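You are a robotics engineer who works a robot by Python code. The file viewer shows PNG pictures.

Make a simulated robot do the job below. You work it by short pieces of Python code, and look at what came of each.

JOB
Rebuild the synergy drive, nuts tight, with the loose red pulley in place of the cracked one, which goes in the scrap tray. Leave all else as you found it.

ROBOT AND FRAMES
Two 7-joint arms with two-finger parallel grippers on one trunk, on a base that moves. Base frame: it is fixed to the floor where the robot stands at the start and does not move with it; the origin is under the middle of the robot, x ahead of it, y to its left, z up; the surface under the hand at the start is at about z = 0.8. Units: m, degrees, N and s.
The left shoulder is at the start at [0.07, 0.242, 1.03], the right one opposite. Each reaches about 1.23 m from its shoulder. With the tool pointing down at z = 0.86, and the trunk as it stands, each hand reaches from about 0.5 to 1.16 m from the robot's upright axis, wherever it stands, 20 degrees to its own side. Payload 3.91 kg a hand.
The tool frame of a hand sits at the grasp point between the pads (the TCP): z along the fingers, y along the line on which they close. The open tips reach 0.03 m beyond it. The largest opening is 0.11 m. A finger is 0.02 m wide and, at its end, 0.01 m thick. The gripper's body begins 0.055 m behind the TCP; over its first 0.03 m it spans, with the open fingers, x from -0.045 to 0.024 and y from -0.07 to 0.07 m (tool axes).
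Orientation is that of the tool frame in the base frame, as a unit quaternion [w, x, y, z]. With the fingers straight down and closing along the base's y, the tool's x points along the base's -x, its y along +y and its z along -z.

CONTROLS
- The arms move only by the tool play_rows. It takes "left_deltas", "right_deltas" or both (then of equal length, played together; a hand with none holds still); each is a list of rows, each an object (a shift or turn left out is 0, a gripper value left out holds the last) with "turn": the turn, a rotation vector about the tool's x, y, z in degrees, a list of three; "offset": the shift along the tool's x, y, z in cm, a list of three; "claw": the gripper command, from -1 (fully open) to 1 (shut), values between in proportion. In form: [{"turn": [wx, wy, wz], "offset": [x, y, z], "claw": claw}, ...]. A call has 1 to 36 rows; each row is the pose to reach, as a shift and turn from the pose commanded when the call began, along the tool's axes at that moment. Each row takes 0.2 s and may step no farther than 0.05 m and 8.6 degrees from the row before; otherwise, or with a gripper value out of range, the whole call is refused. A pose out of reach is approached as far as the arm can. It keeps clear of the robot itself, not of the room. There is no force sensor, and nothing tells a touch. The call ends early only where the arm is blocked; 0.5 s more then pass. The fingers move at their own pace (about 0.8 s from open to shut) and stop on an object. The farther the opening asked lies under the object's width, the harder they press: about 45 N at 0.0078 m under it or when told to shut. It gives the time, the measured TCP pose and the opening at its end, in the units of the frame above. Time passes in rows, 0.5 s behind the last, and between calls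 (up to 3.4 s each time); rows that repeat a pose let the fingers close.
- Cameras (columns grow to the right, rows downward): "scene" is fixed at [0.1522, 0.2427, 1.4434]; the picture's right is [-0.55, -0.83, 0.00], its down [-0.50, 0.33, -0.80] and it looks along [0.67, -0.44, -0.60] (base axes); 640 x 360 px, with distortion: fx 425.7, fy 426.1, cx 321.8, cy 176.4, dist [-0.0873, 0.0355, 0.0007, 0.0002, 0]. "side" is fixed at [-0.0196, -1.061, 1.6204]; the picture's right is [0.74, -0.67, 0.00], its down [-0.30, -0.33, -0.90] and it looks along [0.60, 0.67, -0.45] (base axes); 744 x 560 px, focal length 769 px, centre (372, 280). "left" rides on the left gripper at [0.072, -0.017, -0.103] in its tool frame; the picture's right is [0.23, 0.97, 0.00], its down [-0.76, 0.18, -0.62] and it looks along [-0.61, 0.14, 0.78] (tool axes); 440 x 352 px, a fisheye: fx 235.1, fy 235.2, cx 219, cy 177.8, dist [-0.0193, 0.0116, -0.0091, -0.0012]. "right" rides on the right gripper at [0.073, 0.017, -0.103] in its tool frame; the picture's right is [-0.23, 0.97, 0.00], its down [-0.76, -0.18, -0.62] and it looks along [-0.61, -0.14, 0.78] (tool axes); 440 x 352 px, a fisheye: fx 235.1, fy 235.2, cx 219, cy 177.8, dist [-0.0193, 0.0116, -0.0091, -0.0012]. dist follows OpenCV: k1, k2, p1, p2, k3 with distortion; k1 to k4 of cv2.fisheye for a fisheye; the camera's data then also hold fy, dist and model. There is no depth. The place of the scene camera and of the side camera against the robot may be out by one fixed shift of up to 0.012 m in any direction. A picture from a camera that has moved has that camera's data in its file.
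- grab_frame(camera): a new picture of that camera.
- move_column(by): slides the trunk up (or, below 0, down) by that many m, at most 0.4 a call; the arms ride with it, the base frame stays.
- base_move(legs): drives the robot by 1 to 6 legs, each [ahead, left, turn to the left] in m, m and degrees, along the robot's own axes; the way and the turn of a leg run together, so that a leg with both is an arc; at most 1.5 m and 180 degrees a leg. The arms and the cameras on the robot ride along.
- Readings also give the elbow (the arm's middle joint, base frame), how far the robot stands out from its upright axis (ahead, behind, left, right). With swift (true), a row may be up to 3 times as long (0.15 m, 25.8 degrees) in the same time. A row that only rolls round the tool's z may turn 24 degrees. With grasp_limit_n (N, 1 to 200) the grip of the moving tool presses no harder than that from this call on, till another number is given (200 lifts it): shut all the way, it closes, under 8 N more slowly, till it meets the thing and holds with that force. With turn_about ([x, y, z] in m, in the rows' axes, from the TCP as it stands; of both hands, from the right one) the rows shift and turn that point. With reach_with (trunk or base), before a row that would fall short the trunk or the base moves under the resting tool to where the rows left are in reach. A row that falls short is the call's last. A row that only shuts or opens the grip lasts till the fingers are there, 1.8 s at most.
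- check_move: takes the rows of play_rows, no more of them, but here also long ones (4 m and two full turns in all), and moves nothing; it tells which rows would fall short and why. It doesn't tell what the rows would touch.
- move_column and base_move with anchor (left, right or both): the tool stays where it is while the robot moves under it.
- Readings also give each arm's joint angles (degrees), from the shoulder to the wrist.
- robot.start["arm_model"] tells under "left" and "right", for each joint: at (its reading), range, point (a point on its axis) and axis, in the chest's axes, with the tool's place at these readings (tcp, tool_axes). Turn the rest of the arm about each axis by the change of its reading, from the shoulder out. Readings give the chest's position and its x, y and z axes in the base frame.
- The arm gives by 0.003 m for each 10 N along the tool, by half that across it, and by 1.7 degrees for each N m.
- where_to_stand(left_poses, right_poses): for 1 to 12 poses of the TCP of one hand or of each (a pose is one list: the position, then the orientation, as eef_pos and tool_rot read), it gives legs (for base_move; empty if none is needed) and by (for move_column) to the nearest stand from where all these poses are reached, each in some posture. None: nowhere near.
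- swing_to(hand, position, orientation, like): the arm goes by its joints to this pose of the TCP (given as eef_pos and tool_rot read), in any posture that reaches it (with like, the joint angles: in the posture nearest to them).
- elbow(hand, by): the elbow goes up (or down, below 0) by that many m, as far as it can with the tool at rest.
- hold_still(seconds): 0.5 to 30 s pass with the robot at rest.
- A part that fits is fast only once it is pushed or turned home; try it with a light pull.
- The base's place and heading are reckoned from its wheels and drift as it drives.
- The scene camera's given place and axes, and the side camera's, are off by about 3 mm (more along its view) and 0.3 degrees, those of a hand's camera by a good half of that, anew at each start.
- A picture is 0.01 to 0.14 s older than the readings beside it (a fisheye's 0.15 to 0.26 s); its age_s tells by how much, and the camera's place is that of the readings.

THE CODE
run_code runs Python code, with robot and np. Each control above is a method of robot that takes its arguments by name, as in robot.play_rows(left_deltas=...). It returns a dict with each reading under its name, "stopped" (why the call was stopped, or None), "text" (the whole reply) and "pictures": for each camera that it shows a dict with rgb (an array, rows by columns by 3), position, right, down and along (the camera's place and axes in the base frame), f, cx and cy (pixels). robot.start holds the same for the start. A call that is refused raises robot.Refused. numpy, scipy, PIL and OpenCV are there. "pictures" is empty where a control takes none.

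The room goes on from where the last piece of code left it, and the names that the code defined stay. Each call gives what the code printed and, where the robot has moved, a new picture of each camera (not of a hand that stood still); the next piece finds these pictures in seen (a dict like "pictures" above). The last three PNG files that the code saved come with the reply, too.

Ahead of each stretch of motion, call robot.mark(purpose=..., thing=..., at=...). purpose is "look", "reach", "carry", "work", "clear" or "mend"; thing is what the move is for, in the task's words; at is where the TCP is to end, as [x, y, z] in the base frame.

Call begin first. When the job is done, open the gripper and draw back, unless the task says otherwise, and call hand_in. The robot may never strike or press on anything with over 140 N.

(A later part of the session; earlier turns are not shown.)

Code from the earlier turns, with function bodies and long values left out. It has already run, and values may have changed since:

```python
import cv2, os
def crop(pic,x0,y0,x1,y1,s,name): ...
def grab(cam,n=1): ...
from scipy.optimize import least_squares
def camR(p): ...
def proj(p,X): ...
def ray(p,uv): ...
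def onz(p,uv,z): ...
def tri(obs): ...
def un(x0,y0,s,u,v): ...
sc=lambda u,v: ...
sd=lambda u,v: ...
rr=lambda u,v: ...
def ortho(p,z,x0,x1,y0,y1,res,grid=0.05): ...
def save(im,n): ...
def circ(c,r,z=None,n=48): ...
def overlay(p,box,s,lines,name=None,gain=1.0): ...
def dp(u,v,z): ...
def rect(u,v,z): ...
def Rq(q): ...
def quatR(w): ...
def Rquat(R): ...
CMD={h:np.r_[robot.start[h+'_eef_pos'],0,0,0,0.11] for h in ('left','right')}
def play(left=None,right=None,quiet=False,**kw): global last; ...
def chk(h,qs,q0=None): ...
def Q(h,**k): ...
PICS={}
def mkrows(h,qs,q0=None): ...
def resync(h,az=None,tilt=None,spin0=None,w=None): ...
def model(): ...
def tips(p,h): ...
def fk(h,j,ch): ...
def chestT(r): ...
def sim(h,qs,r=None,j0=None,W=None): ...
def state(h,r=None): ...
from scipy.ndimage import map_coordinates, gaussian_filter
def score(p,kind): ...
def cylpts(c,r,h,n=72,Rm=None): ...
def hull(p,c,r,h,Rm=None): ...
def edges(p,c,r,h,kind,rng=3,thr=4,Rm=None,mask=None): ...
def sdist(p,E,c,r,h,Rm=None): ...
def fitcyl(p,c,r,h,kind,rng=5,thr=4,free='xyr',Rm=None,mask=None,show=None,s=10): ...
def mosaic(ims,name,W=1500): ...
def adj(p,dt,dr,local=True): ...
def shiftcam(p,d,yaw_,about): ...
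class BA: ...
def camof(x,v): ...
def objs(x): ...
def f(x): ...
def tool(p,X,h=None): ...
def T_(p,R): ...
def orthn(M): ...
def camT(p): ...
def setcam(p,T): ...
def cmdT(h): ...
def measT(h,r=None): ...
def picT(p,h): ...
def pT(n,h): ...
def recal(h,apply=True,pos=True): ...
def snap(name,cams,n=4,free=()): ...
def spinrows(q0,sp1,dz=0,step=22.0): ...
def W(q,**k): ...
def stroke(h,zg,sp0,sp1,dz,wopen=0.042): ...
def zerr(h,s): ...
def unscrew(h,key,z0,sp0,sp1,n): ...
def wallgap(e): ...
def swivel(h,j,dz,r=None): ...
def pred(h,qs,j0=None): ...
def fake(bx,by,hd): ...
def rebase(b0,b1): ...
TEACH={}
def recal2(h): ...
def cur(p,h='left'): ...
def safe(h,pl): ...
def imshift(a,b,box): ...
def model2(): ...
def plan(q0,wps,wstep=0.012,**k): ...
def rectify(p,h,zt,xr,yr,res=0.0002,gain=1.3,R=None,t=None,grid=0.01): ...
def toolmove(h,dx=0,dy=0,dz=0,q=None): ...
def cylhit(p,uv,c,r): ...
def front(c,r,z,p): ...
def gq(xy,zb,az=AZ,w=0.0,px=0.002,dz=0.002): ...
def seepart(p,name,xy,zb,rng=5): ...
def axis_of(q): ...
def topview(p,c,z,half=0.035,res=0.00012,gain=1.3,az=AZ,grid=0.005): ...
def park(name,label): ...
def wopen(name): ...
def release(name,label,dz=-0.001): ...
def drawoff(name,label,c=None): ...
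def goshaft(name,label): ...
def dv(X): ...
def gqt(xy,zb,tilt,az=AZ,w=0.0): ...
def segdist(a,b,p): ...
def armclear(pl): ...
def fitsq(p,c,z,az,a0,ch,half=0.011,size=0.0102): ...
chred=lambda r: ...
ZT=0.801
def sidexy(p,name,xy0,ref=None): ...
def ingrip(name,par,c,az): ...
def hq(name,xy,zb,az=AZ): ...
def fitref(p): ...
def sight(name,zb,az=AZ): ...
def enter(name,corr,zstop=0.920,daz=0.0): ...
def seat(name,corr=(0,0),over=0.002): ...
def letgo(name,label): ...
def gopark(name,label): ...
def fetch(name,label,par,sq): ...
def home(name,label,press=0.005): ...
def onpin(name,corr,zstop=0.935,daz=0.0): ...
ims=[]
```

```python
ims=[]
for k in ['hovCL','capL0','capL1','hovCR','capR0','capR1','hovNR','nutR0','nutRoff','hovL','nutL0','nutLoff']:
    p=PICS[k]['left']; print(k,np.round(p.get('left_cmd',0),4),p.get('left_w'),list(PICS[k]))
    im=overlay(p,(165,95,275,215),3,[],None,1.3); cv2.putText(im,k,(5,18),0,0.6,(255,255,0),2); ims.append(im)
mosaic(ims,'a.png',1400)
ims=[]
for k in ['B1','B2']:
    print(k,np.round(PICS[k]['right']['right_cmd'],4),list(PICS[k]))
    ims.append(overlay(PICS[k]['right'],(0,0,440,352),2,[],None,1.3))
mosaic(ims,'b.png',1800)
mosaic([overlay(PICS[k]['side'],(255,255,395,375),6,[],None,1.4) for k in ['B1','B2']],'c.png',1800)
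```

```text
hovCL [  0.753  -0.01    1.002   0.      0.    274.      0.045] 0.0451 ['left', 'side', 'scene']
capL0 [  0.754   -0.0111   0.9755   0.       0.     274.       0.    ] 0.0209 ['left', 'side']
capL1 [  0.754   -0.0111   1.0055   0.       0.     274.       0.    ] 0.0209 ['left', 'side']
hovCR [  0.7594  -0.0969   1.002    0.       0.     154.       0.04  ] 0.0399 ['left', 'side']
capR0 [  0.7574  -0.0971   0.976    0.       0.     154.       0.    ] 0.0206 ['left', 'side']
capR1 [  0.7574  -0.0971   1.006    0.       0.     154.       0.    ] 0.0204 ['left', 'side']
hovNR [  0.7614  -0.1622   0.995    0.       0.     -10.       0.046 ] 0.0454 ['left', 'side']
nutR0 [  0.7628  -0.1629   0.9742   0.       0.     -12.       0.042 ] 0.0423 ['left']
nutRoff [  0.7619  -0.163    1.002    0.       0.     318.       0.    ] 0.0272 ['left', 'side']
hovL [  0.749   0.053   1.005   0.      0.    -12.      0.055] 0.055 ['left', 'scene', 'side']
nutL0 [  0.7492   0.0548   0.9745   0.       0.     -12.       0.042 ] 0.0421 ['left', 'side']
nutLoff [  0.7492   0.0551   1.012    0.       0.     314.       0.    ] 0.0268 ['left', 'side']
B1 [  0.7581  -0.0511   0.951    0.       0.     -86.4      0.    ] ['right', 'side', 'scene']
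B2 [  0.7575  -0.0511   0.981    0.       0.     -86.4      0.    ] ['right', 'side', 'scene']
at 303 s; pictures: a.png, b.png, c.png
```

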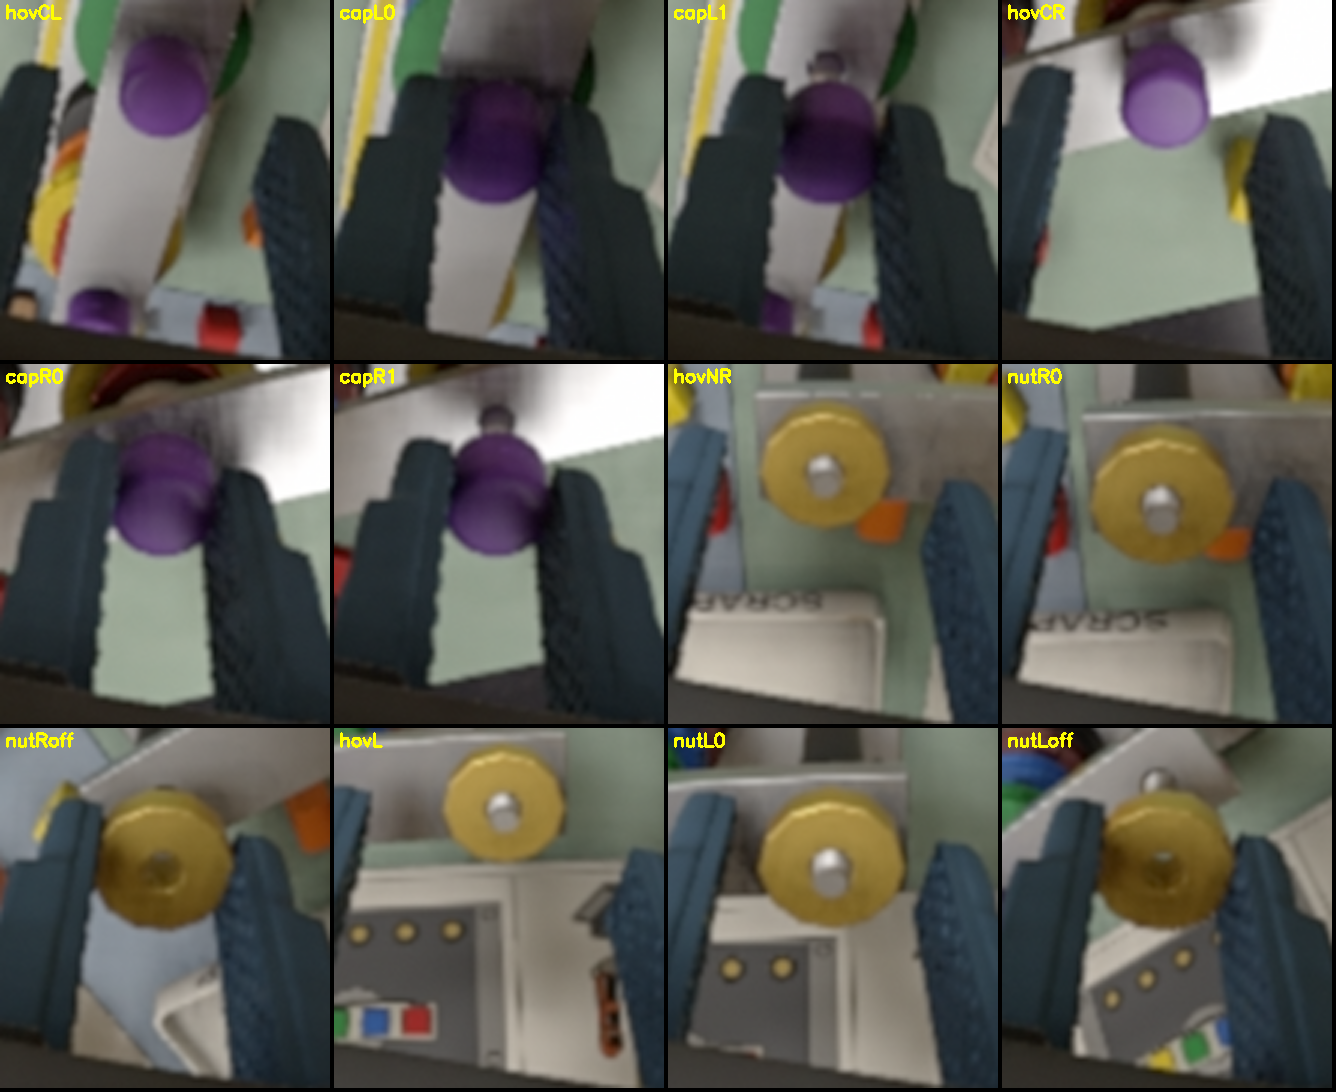

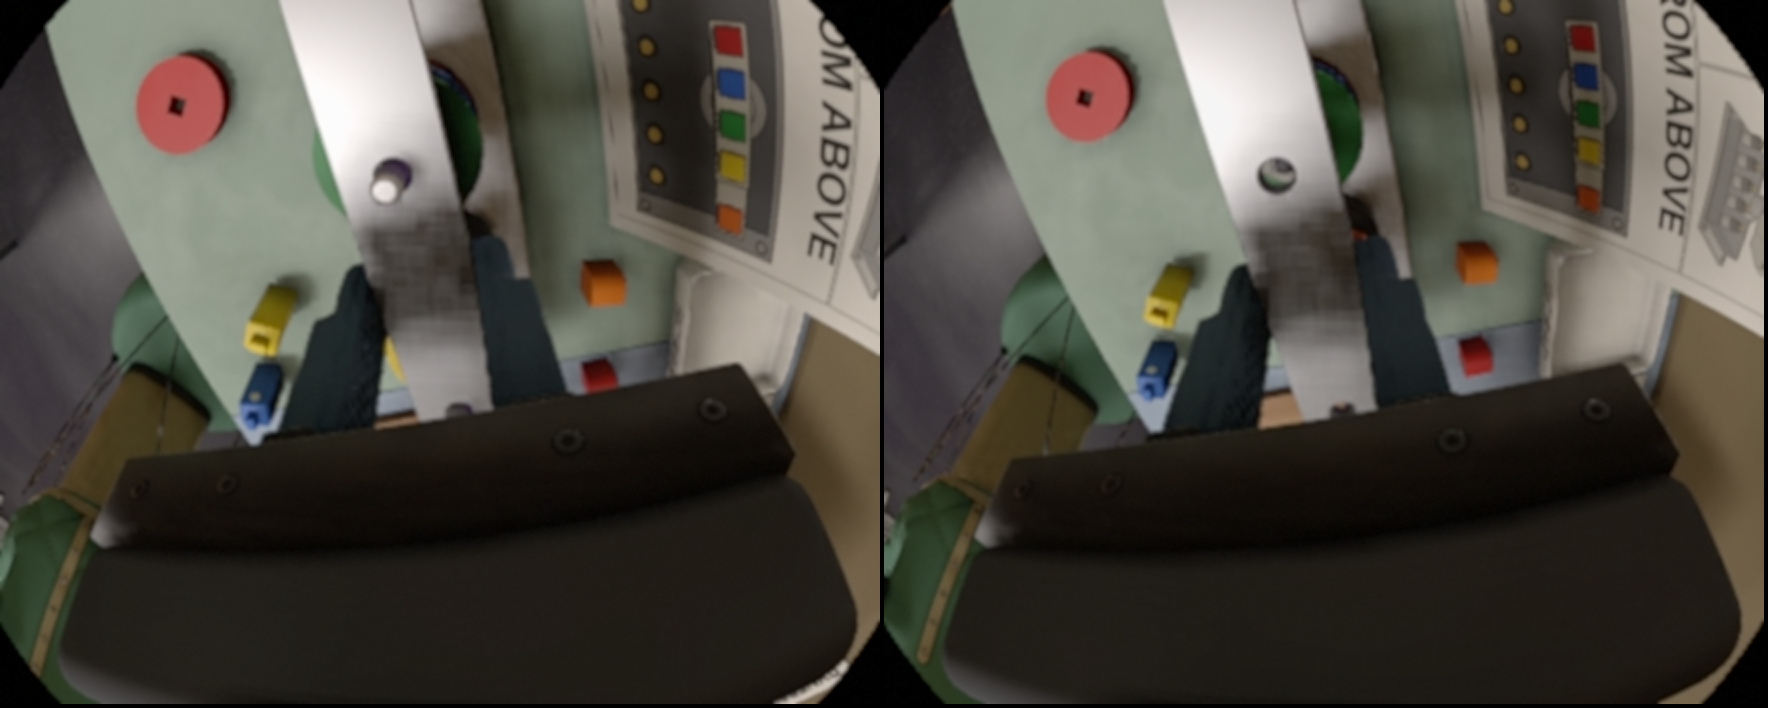

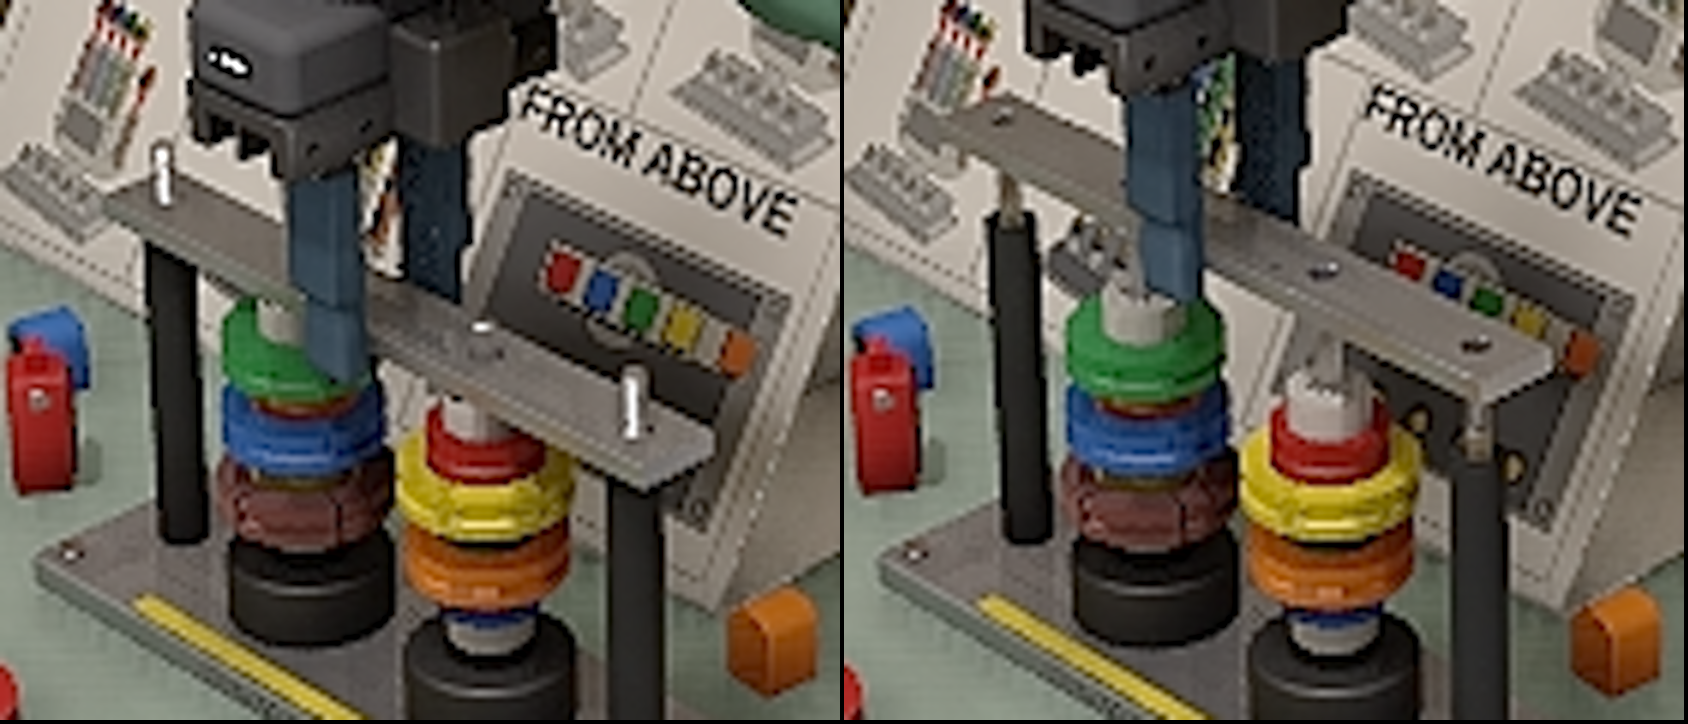

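```python
letgo('white','white spacer')
q0=CMD['left'];w=0.04
robot.mark(purpose='reach',thing='first purple cap on the table',at=[0.635,0.275,0.834])
qh=np.array([0.635,0.275,0.864,0,0,214,q0[6]])
pl=plan(q0,[W(q0,z=1.012),np.array([0.67,0.16,1.0,1,10,200,q0[6]]),W(qh,z=0.93),qh],v=[0.024,0.038,0.038,0.02],blend=[0.018,0.05,0.03])
play(left=safe('left',pl+[pl[-1]]*2))
s=snap('hov2CL',['left','side','scene'])
par,E,m,im=fitcyl(s['left'],[0.635,0.275,ZT+0.0165+0.001],0.0102,0.0165,'purple',rng=6,free='xy',show=True);print(par,m)
mosaic([im,overlay(s['side'],(265,270,385,390),6,[],None,1.4)],'a.png')
```

```text
rows 18 wall gap 0.215 j7 [23. 29.] end j [ 102.   35. -110.   61.  -75.   83.   23.]
left t=307.3 pos [0.6355 0.274  0.8645] err mm [ 0.5 -1.   0.5] rot err [ 0.21 -0.3   0.08] w 0.0368 
   j [102.2, 35.0, -110.7, 61.4, -75.0, 82.3, 23.6] elbow [0.1404, 0.1412, 1.1158] base [0.0058, -0.5812, 34.2] chest [0.0142, -0.5804, 1.0279] [("left joints allow a turn about the tool's z of", [190.0, -150.0])] stop: None
   left picture pose - cmd mm [1.9 0.  0.1] [ 0.26 -0.17  0.23]
[0.6329 0.2726 0.8185 0.0102 0.0165] 0.1500321235909028
at 307 s; pictures: scene, left, side, a.png
```

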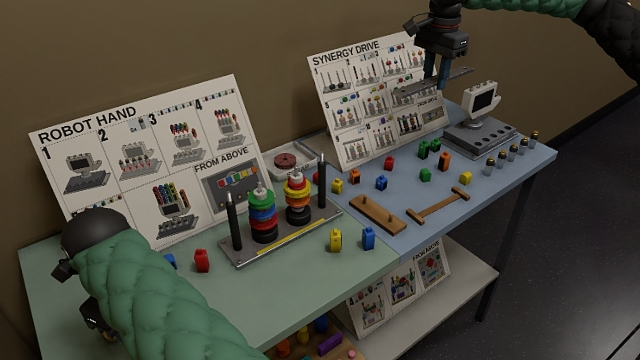

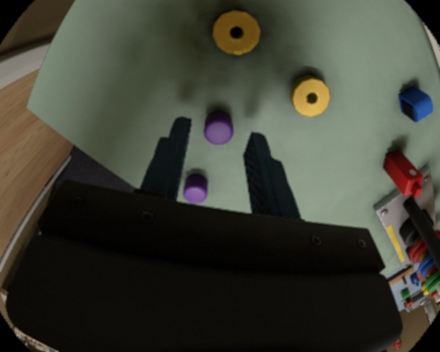

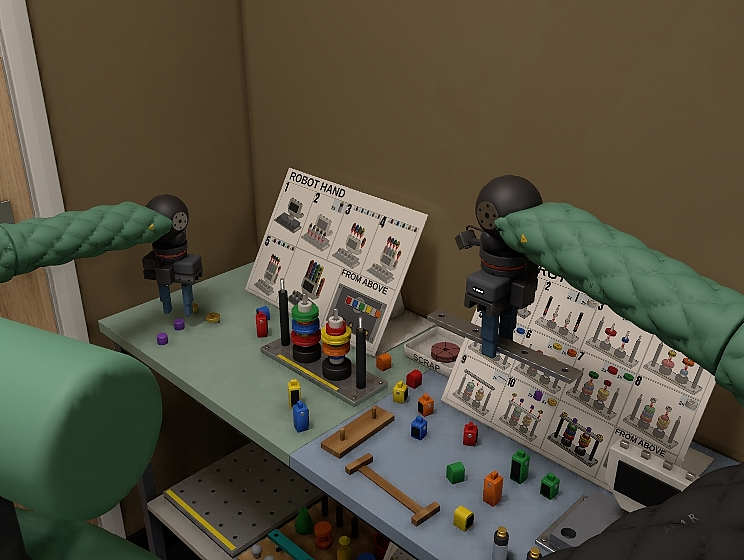

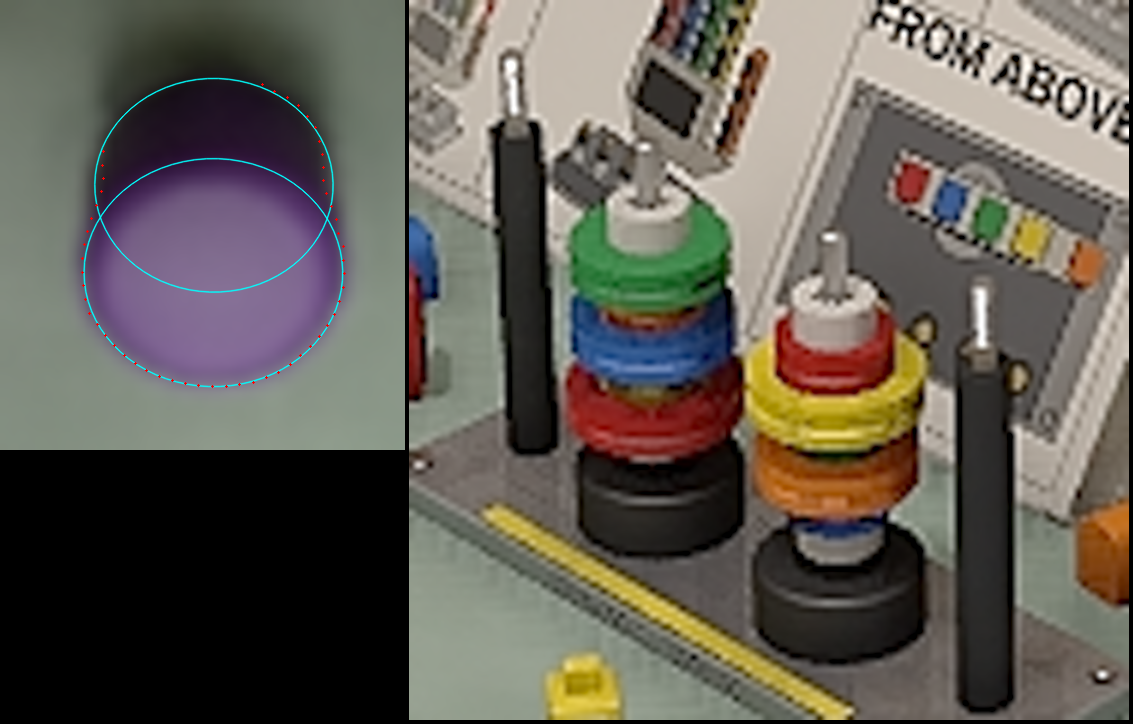

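```python
a=PICS['B2']['side'];b=s['side']
for bx in [(352,345,372,392),(275,310,292,350),(322,355,352,382)]: print('drive shift px',imshift(a,b,bx))
q0=CMD['right'];qt=TEACH['R_bridge_up'][1].copy()
robot.mark(purpose='carry',thing='bridge, onto the two posts',at=list(TEACH['R_bridge'][1][:3]))
pl=plan(q0,[W(qt,z=1.022),qt],v=[0.035,0.008],blend=0.02)
play(right=pl+[pl[-1]]*3)
s=snap('B3',['right','side','scene'])
ref=PICS['B2']
for nm,bx in [('card R',(330,10,400,120)),('base corner',(215,60,270,150)),('yellow',(125,128,165,168)),('orange',(280,115,315,150)),('hole',(180,72,215,102))]:
    try: print(nm,imshift(ref['right'],s['right'],bx))
    except Exception as e: print(nm,'fail')
for nm,bx in [('side L end',(262,265,295,284)),('side R end',(350,305,378,322)),('side hand',(282,235,340,268))]:
    print(nm,imshift(ref['side'],s['side'],bx))
mosaic([overlay(p,(140,0,290,150),5,[],None,1.3) for p in (ref['right'],s['right'])],'a.png',1800)
mosaic([overlay(p,(255,255,395,375),6,[],None,1.4) for p in (ref['side'],s['side'])],'b.png',1800)
```

```text
drive shift px (array([0.01, 0.02]), 0.94)
drive shift px (array([-0.01, -0.  ]), 0.997)
drive shift px (array([-0.09,  0.09]), 0.966)
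right t=312.4 pos [ 0.7565 -0.0531  0.983 ] err mm [-1. -2.  2.] rot err [-0.08 -0.08  0.05] w 0.0291 
   j [107.0, 16.5, -101.2, 71.3, -73.3, 89.0, -6.2] elbow [0.6888, -0.5588, 1.1801] base [0.0058, -0.5812, 34.2] chest [0.0141, -0.5767, 1.0316] [("right joints allow a turn about the tool's z of", [190.0, -160.0])] stop: None
   right picture pose - cmd mm [ 0.3 -3.1  3.4] [-0.09 -0.14  0.02]
card R (array([-0.87, -1.25]), 0.996)
base corner (array([-0.07, -0.5 ]), 0.996)
yellow (array([ 0.86, -1.31]), 0.992)
orange (array([ 0.05, -1.06]), 0.997)
hole (array([-0.2 , -0.11]), 0.976)
side L end (array([ 0.14, -0.65]), 0.912)
side R end (array([ 0.16, -0.9 ]), 0.92)
side hand (array([ 0.01, -1.13]), 0.949)
at 312 s; pictures: scene, right, side, a.png, b.png
```

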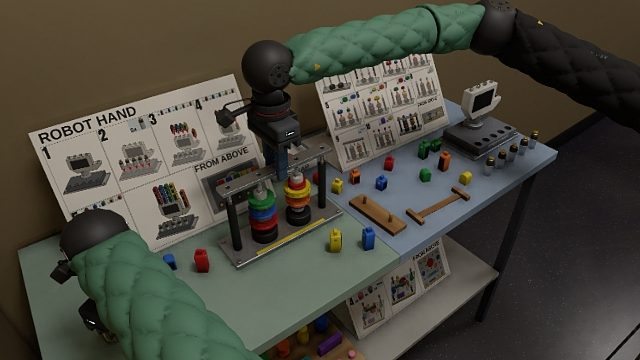

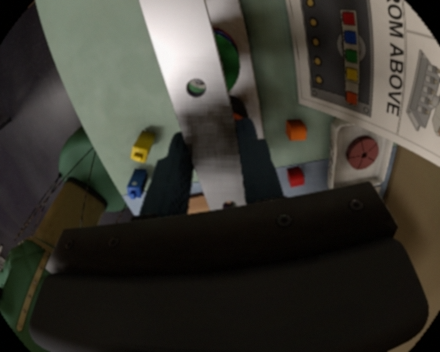

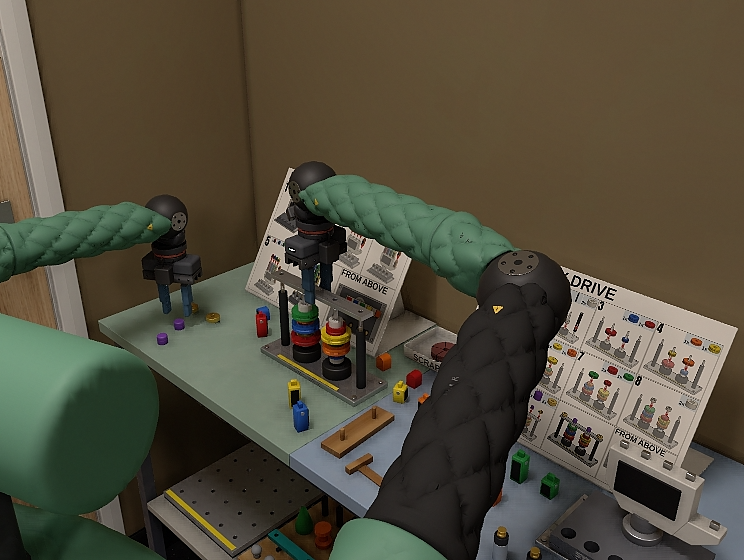

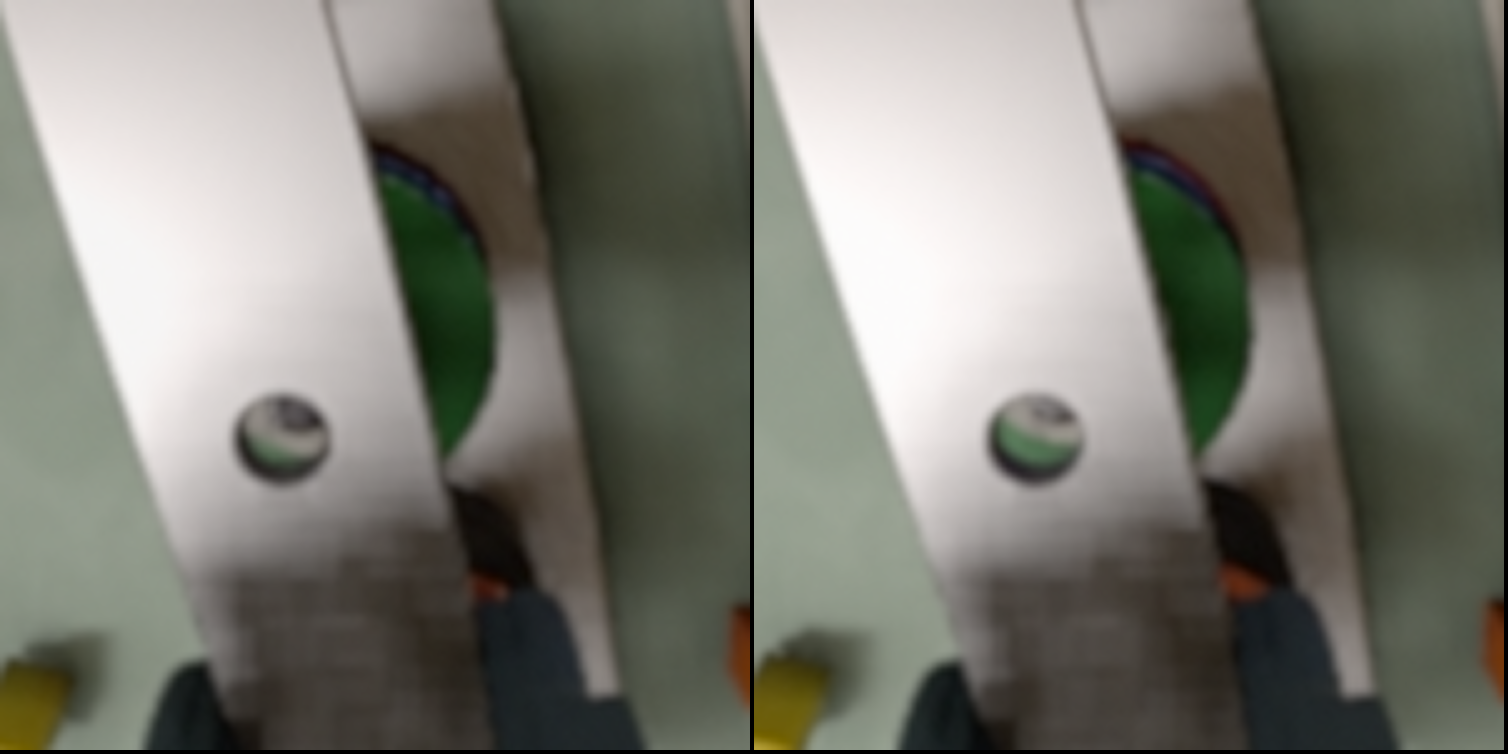

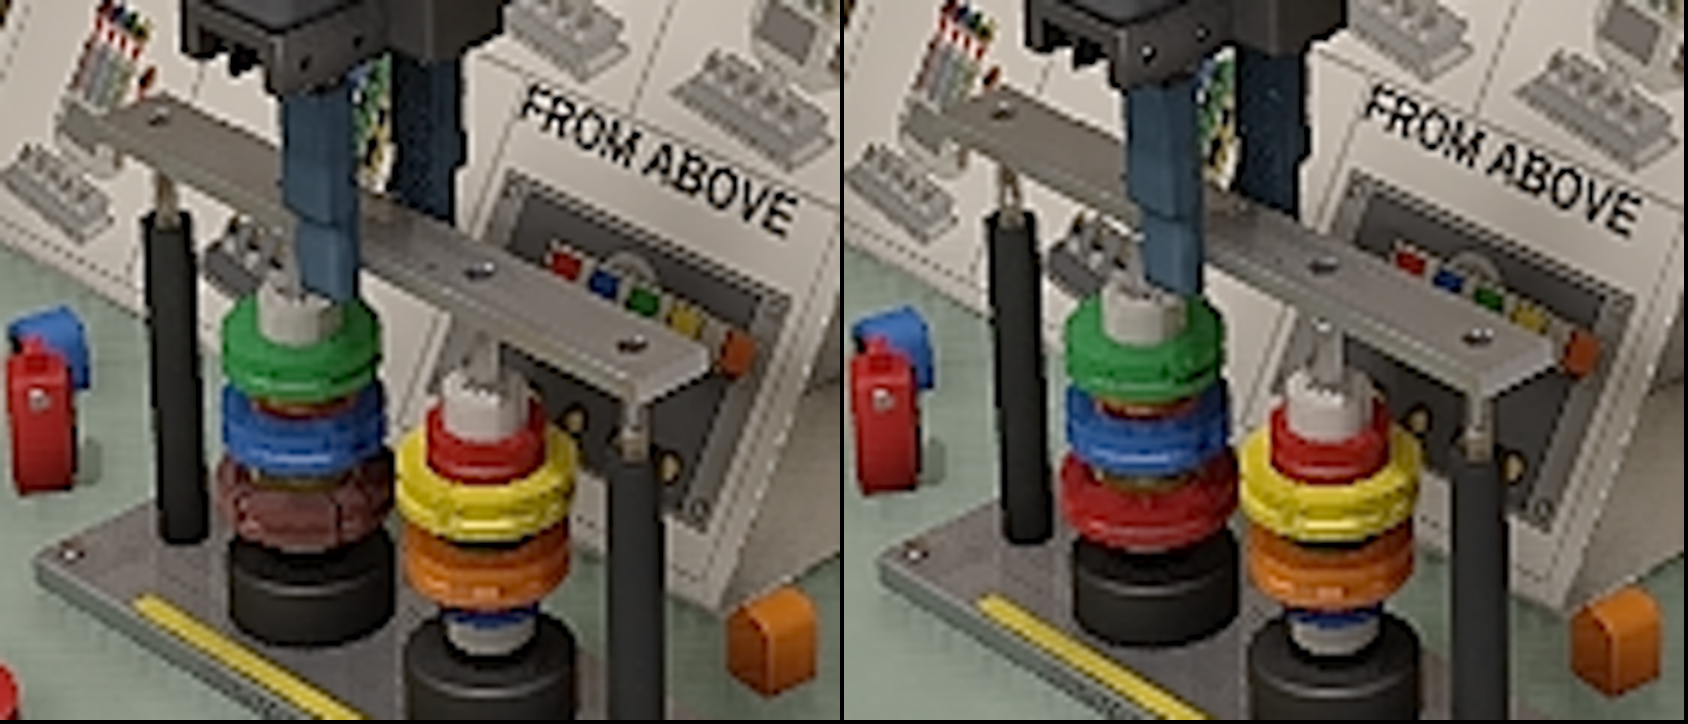

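```python
def Jpix(p,X):
    X=np.array(X,float);return np.array([(proj(p,X+d)[0]-proj(p,X-d)[0])/2 for d in np.eye(3)*0.001]).T   # px per mm
def shiftp(a,b,box,init=(0,0)):
    x0,y0,x1,y1=[int(v) for v in box]
    A=gaussian_filter(np.sqrt(a['rgbf'].mean(2)),0.7).astype(np.float32);B=gaussian_filter(np.sqrt(b['rgbf'].mean(2)),0.7).astype(np.float32)
    M=np.array([[1,0,x0+init[0]],[0,1,y0+init[1]]],np.float32)
    cc,M=cv2.findTransformECC(A[y0:y1,x0:x1].copy(),B,M,cv2.MOTION_TRANSLATION,(3,100,1e-6),None,1)
    return M[:,2]-[x0,y0],cc
def handshift(A,B,patches,init=np.zeros(3)):
    JJ=[];dd=[]
    for cam,X,box,sg in patches:
        J=sg*Jpix(A[cam],X);d,cc=shiftp(A[cam],B[cam],box,J@init);JJ.append(J);dd.append(d);print('  ',cam,box,np.round(d,2),round(cc,3))
    J=np.vstack(JJ);d=np.hstack(dd);x=np.linalg.lstsq(J,d,rcond=None)[0];print('   shift mm',np.round(x,2),'res',np.round(d-J@x,2));return x
mosaic([overlay(PICS[k]['scene'],(205,30,345,270),4,[],None,1.6) for k in ('B1','B2','B3')],'a.png',1800)
PB=[('side',[0.74,-0.06,1.06],(290,240,335,262),1),('scene',[0.72,-0.05,1.08],(258,112,298,140),1),
    ('right',[0.645,-0.115,0.83],(125,128,165,168),-1),('right',[0.845,-0.15,0.82],(280,115,315,150),-1),('right',[0.775,-0.012,0.912],(216,28,246,92),-1)]
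print('B2->B3');x23=handshift(PICS['B2'],PICS['B3'],PB)
print('B2->B1');x21=handshift(PICS['B2'],PICS['B1'],PB[:4],init=np.array([0,0,-30.]))
for k in ('B1','B2','B3'):
    p=PICS[k]['right'];print(k,np.round((p['pic_T'][:3,3]-p['right_p'])*1000,1),np.round((p['right_meas'][:3,3]-p['right_p'])*1000,1))
```

```text
B2->B3
   side (290, 240, 335, 262) [-0.22 -1.28] 0.974
   scene (258, 112, 298, 140) [ 0.26 -1.29] 0.985
   right (125, 128, 165, 168) [ 0.81 -1.27] 0.992
   right (280, 115, 315, 150) [ 0.08 -1.1 ] 0.997
   right (216, 28, 246, 92) [-0.2  -0.51] 0.995
   shift mm [-0.23 -0.03  2.6 ] res [-0.08  0.02  0.26 -0.01  0.15 -0.18  0.41 -0.06 -0.35  0.23]
B2->B1
   side (290, 240, 335, 262) [ 1.34 14.41] 0.968
   scene (258, 112, 298, 140) [ 1.2  13.24] 0.956
   right (125, 128, 165, 168) [-7.51 12.38] 0.894
   right (280, 115, 315, 150) [5.46 9.82] 0.978
   shift mm [  1.3   -0.89 -28.61] res [-0.09 -0.21  0.18 -0.89 -0.68  1.26  1.01 -0.71]
B1 [ 1.1 -3.1  2.6] [-0.4 -2.   1.2]
B2 [ 0.3 -1.7  0.1] [-1.4 -1.  -0.4]
B3 [ 0.3 -3.1  3.4] [-1. -2.  2.]
at 312 s; pictures: a.png
```

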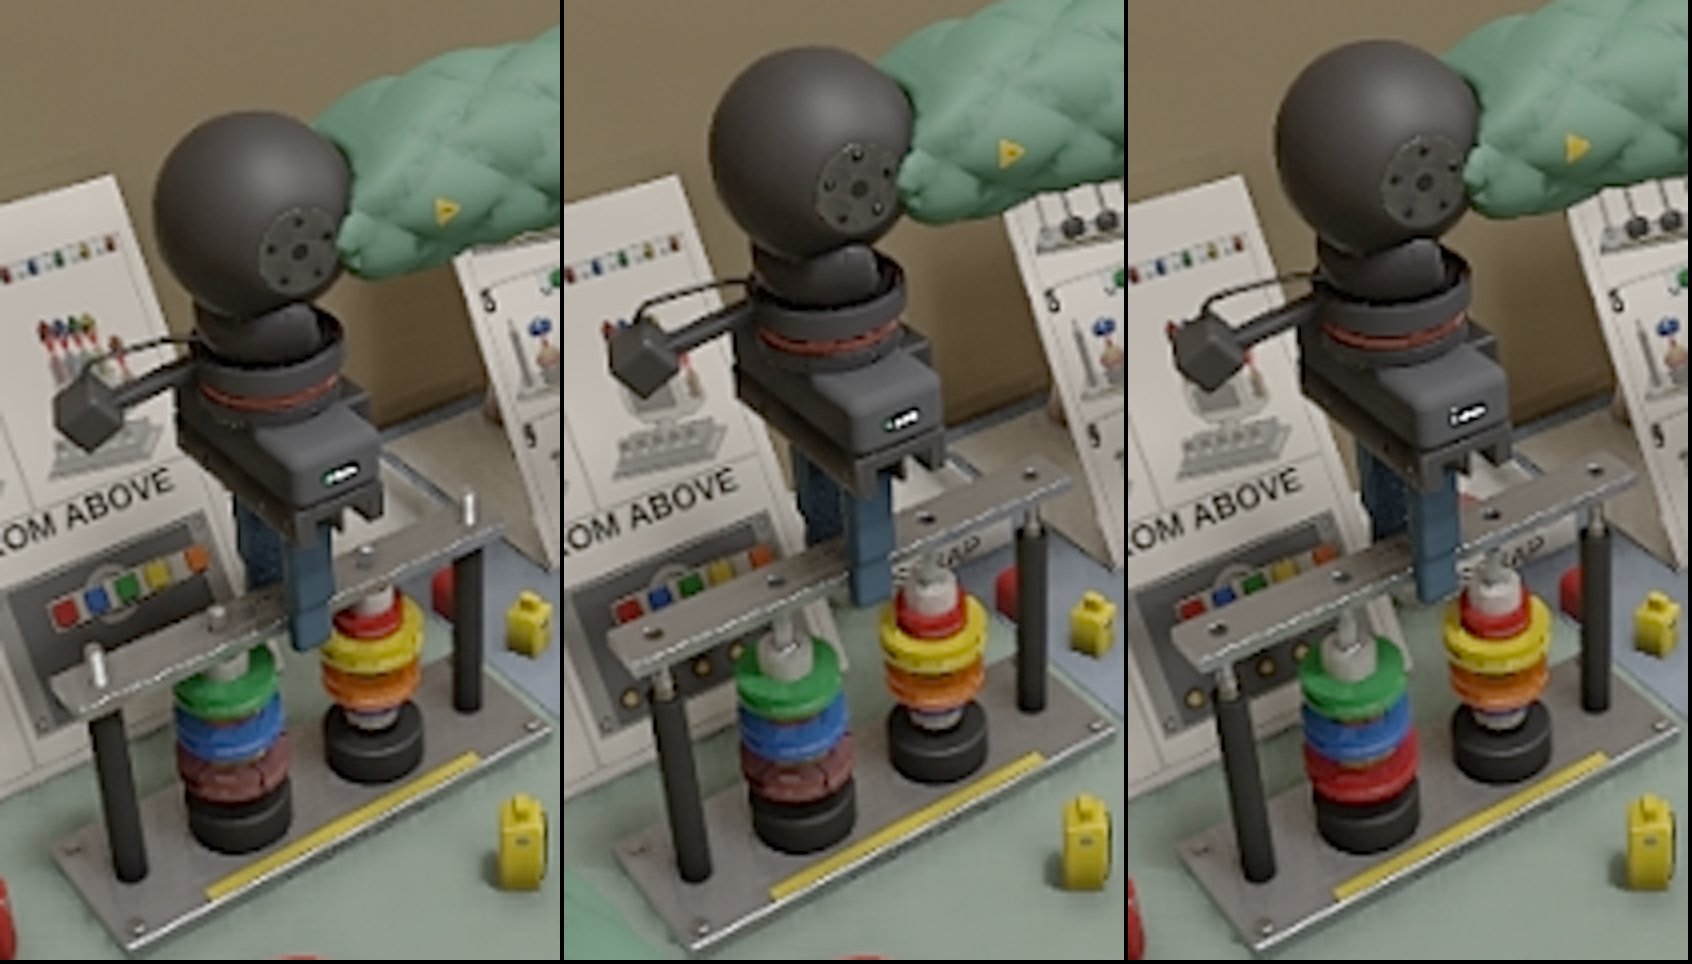

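```python
ims=[]
for k,zt in (('B3',0.0115),('B1',0.0115),('B1',0.0045)):
    im,raw,xs,ys=rectify(PICS[k]['right'],'right',zt,(0.026,0.052),(-0.018,0.018),res=0.00007,gain=1.0,grid=0.002);ims.append(im)
mosaic(ims,'a.png',1700)
```

```text
at 312 s; pictures: a.png
```

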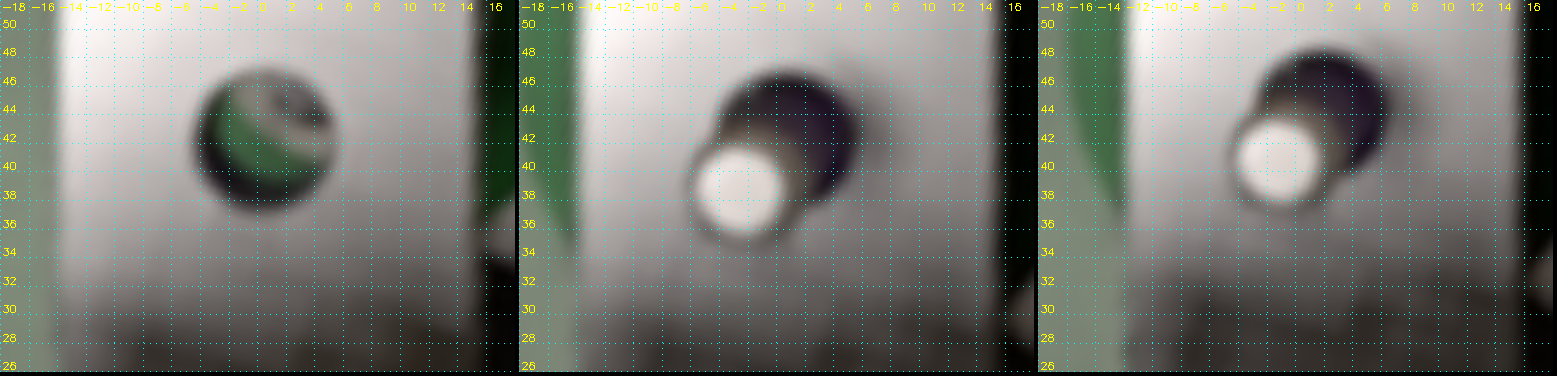

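```python
from scipy.ndimage import map_coordinates
ims=[]
for k,zt in (('B1',0.0375),('B2',0.0661),('B3',0.0687)):
    im,raw,xs,ys=rectify(PICS[k]['right'],'right',zt,(0.008,0.078),(-0.034,0.034),res=0.00013,gain=1.5,grid=0.005)
    g=(raw[...,1]-0.5*(raw[...,0]+raw[...,2]))
    pts=[]
    for a in np.radians(np.r_[np.arange(-25,50,3)]):
        rr=np.arange(0.021,0.031,0.00005);X=0.042+rr*np.sin(a);Y=rr*np.cos(a)
        v=map_coordinates(g,[(xs[0]-X)/0.00013,(Y-ys[0])/0.00013],order=1);dv=np.gradient(gaussian_filter(v,4));i=np.argmin(dv);pts.append((X[i],Y[i]))
    pts=np.array(pts);o=least_squares(lambda c:(np.hypot(*(pts-c).T)-0.0256)*1000,[0.042,0],loss='cauchy',f_scale=0.3);print(k,o.x*1000,np.abs(o.fun).mean())
    for X,Y in pts: cv2.circle(im,(int((Y-ys[0])/0.00013),int((xs[0]-X)/0.00013)),1,(255,0,0),-1)
    cv2.circle(im,(int((0.0003-ys[0])/0.00013),int((xs[0]-0.0422)/0.00013)),int(0.0256/0.00013),(255,255,0),1)
    ims.append(im)
mosaic(ims,'a.png',1700)
```

```text
B1 [43.1915 -0.38  ] 0.16487622641240446
B2 [42.735  0.447] 0.18250966025614188
B3 [43.169   0.9654] 0.2469753487984211
at 312 s; pictures: a.png
```

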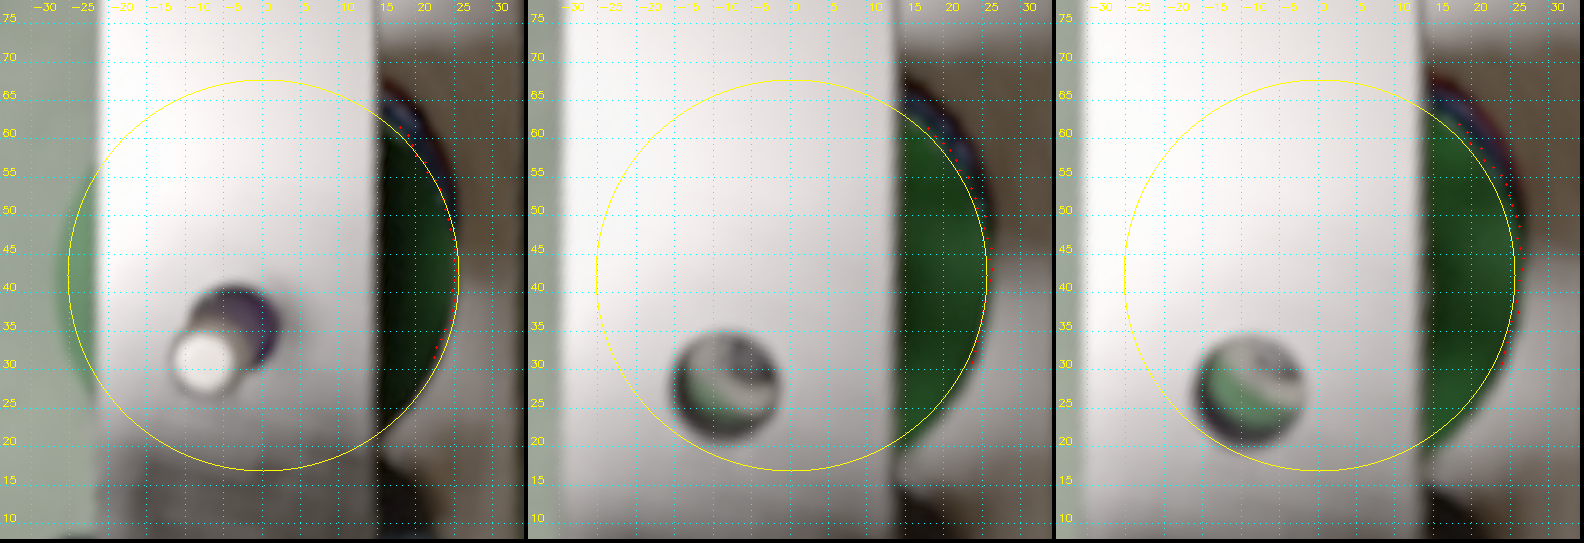

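```python
q0=CMD['right']
pl=plan(q0,[W(q0,dx=0.0002,z=0.964)],v=0.005,acc=0.5)
play(right=pl+[pl[-1]])
s=snap('B4',['right','side','scene']);print('zerr',zerr('right',s))
mosaic([overlay(s['right'],(140,0,290,150),5,[],None,1.3),overlay(s['side'],(255,255,395,375),6,[],None,1.4)],'a.png',1800)
```

```text
right t=313.8 pos [ 0.7561 -0.0537  0.9657] err mm [-1.6 -2.6  1.7] rot err [-0.07 -0.25  0.05] w 0.0291 
   j [106.0, 16.7, -101.6, 71.9, -74.0, 88.0, -5.9] elbow [0.6889, -0.5594, 1.1696] base [0.0058, -0.5812, 34.2] chest [0.014, -0.5765, 1.0316] [("right joints allow a turn about the tool's z of", [190.0, -160.0])] stop: None
   right picture pose - cmd mm [ 0.2 -2.9  2.7] [-0.08 -0.18 -0.01]
zerr 2.1802924971465742
at 314 s; pictures: scene, right, side, a.png
```

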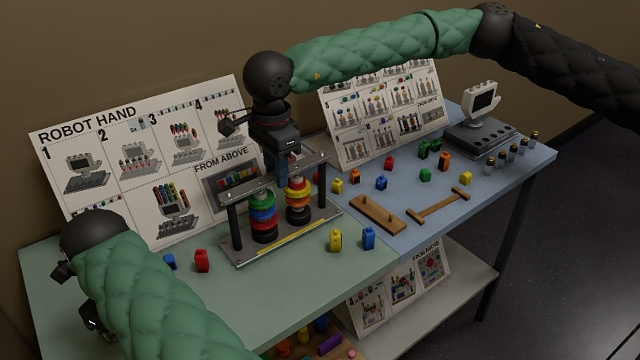

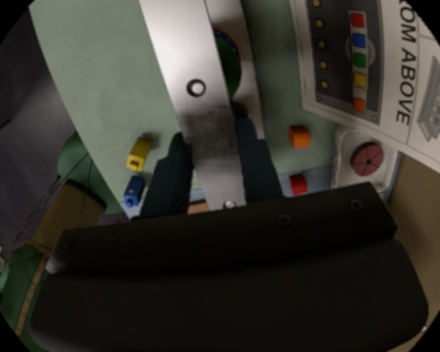

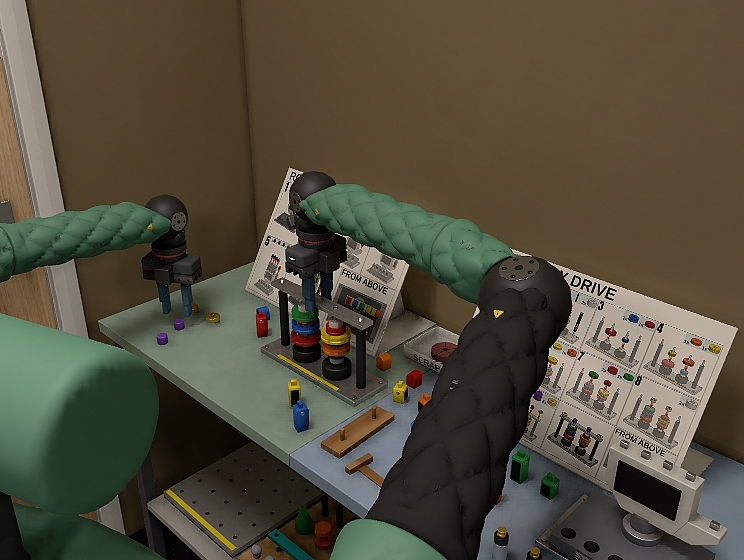

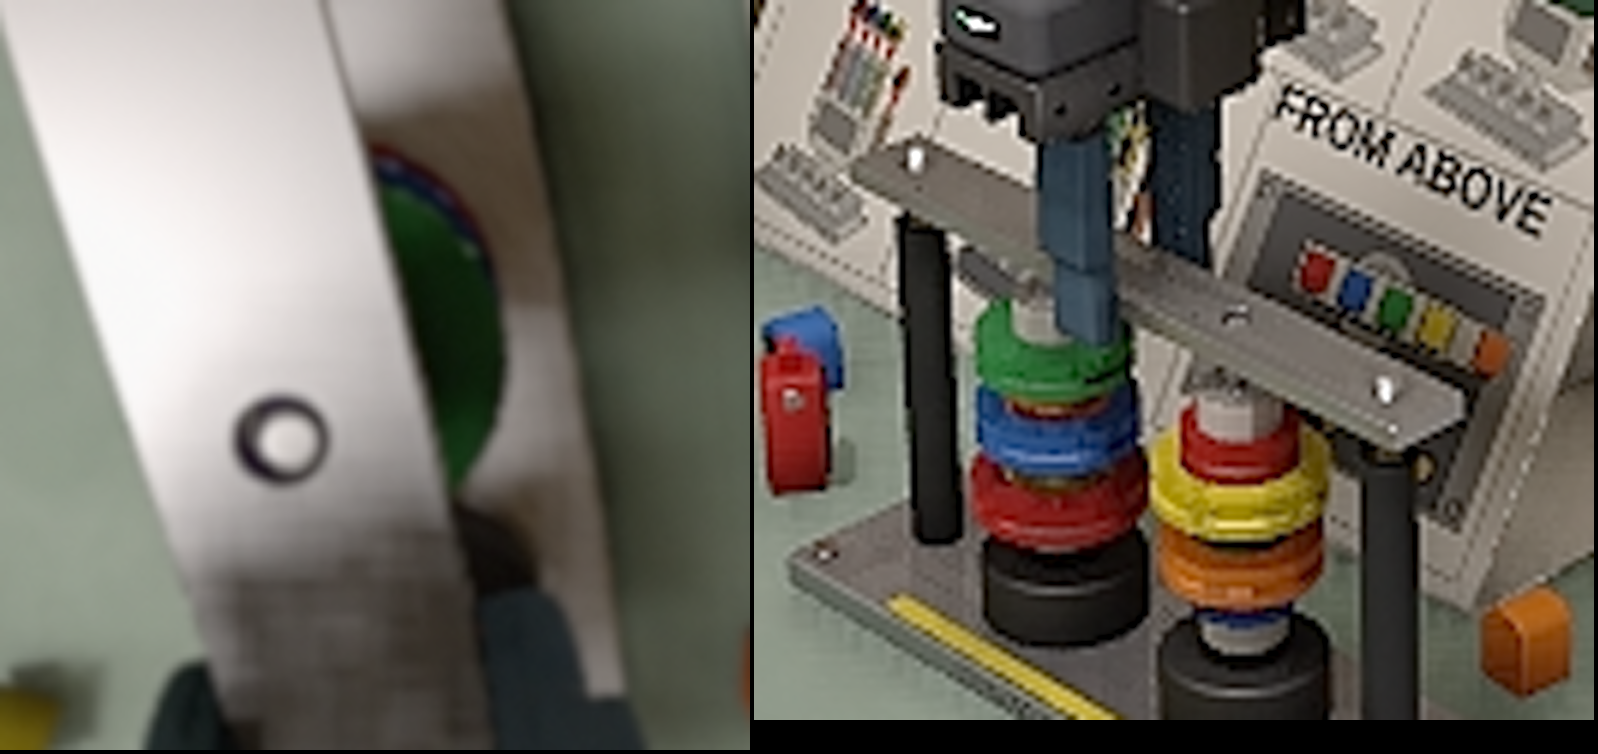

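```python
q0=CMD['right']
pl=plan(q0,[W(q0,z=0.9455)],v=0.005,acc=0.5)
play(right=pl+[pl[-1]])
s=snap('B5',['right','side','scene']);print('zerr',zerr('right',s))
ref=PICS['B1']
for nm,bx in [('side L end',(270,282,298,298)),('side R end',(352,318,376,338))]:
    print(nm,imshift(ref['side'],s['side'],bx))
mosaic([overlay(p,(140,0,290,150),5,[],None,1.3) for p in (ref['right'],s['right'])],'a.png',1800)
mosaic([overlay(p,(255,255,395,375),6,[],None,1.4) for p in (ref['side'],s['side'])],'b.png',1800)
```

```text
right t=315.3 pos [ 0.7556 -0.0539  0.9528] err mm [-2.1 -2.8  7.3] rot err [-0.24 -0.25 -0.2 ] w 0.0291 
   j [105.3, 16.7, -101.9, 72.1, -74.5, 87.4, -5.6] elbow [0.6895, -0.56, 1.1643] base [0.0058, -0.5812, 34.2] chest [0.0142, -0.578, 1.0314] [("right joints allow a turn about the tool's z of", [190.0, -160.0])] stop: None
   right picture pose - cmd mm [-0.6 -2.   6.9] [-0.21 -0.29 -0.14]
zerr 7.106832961065179
side L end (array([-0.16,  0.33]), 0.949)
side R end (array([-0.11,  0.41]), 0.936)
at 315 s; pictures: scene, right, side, a.png, b.png
```

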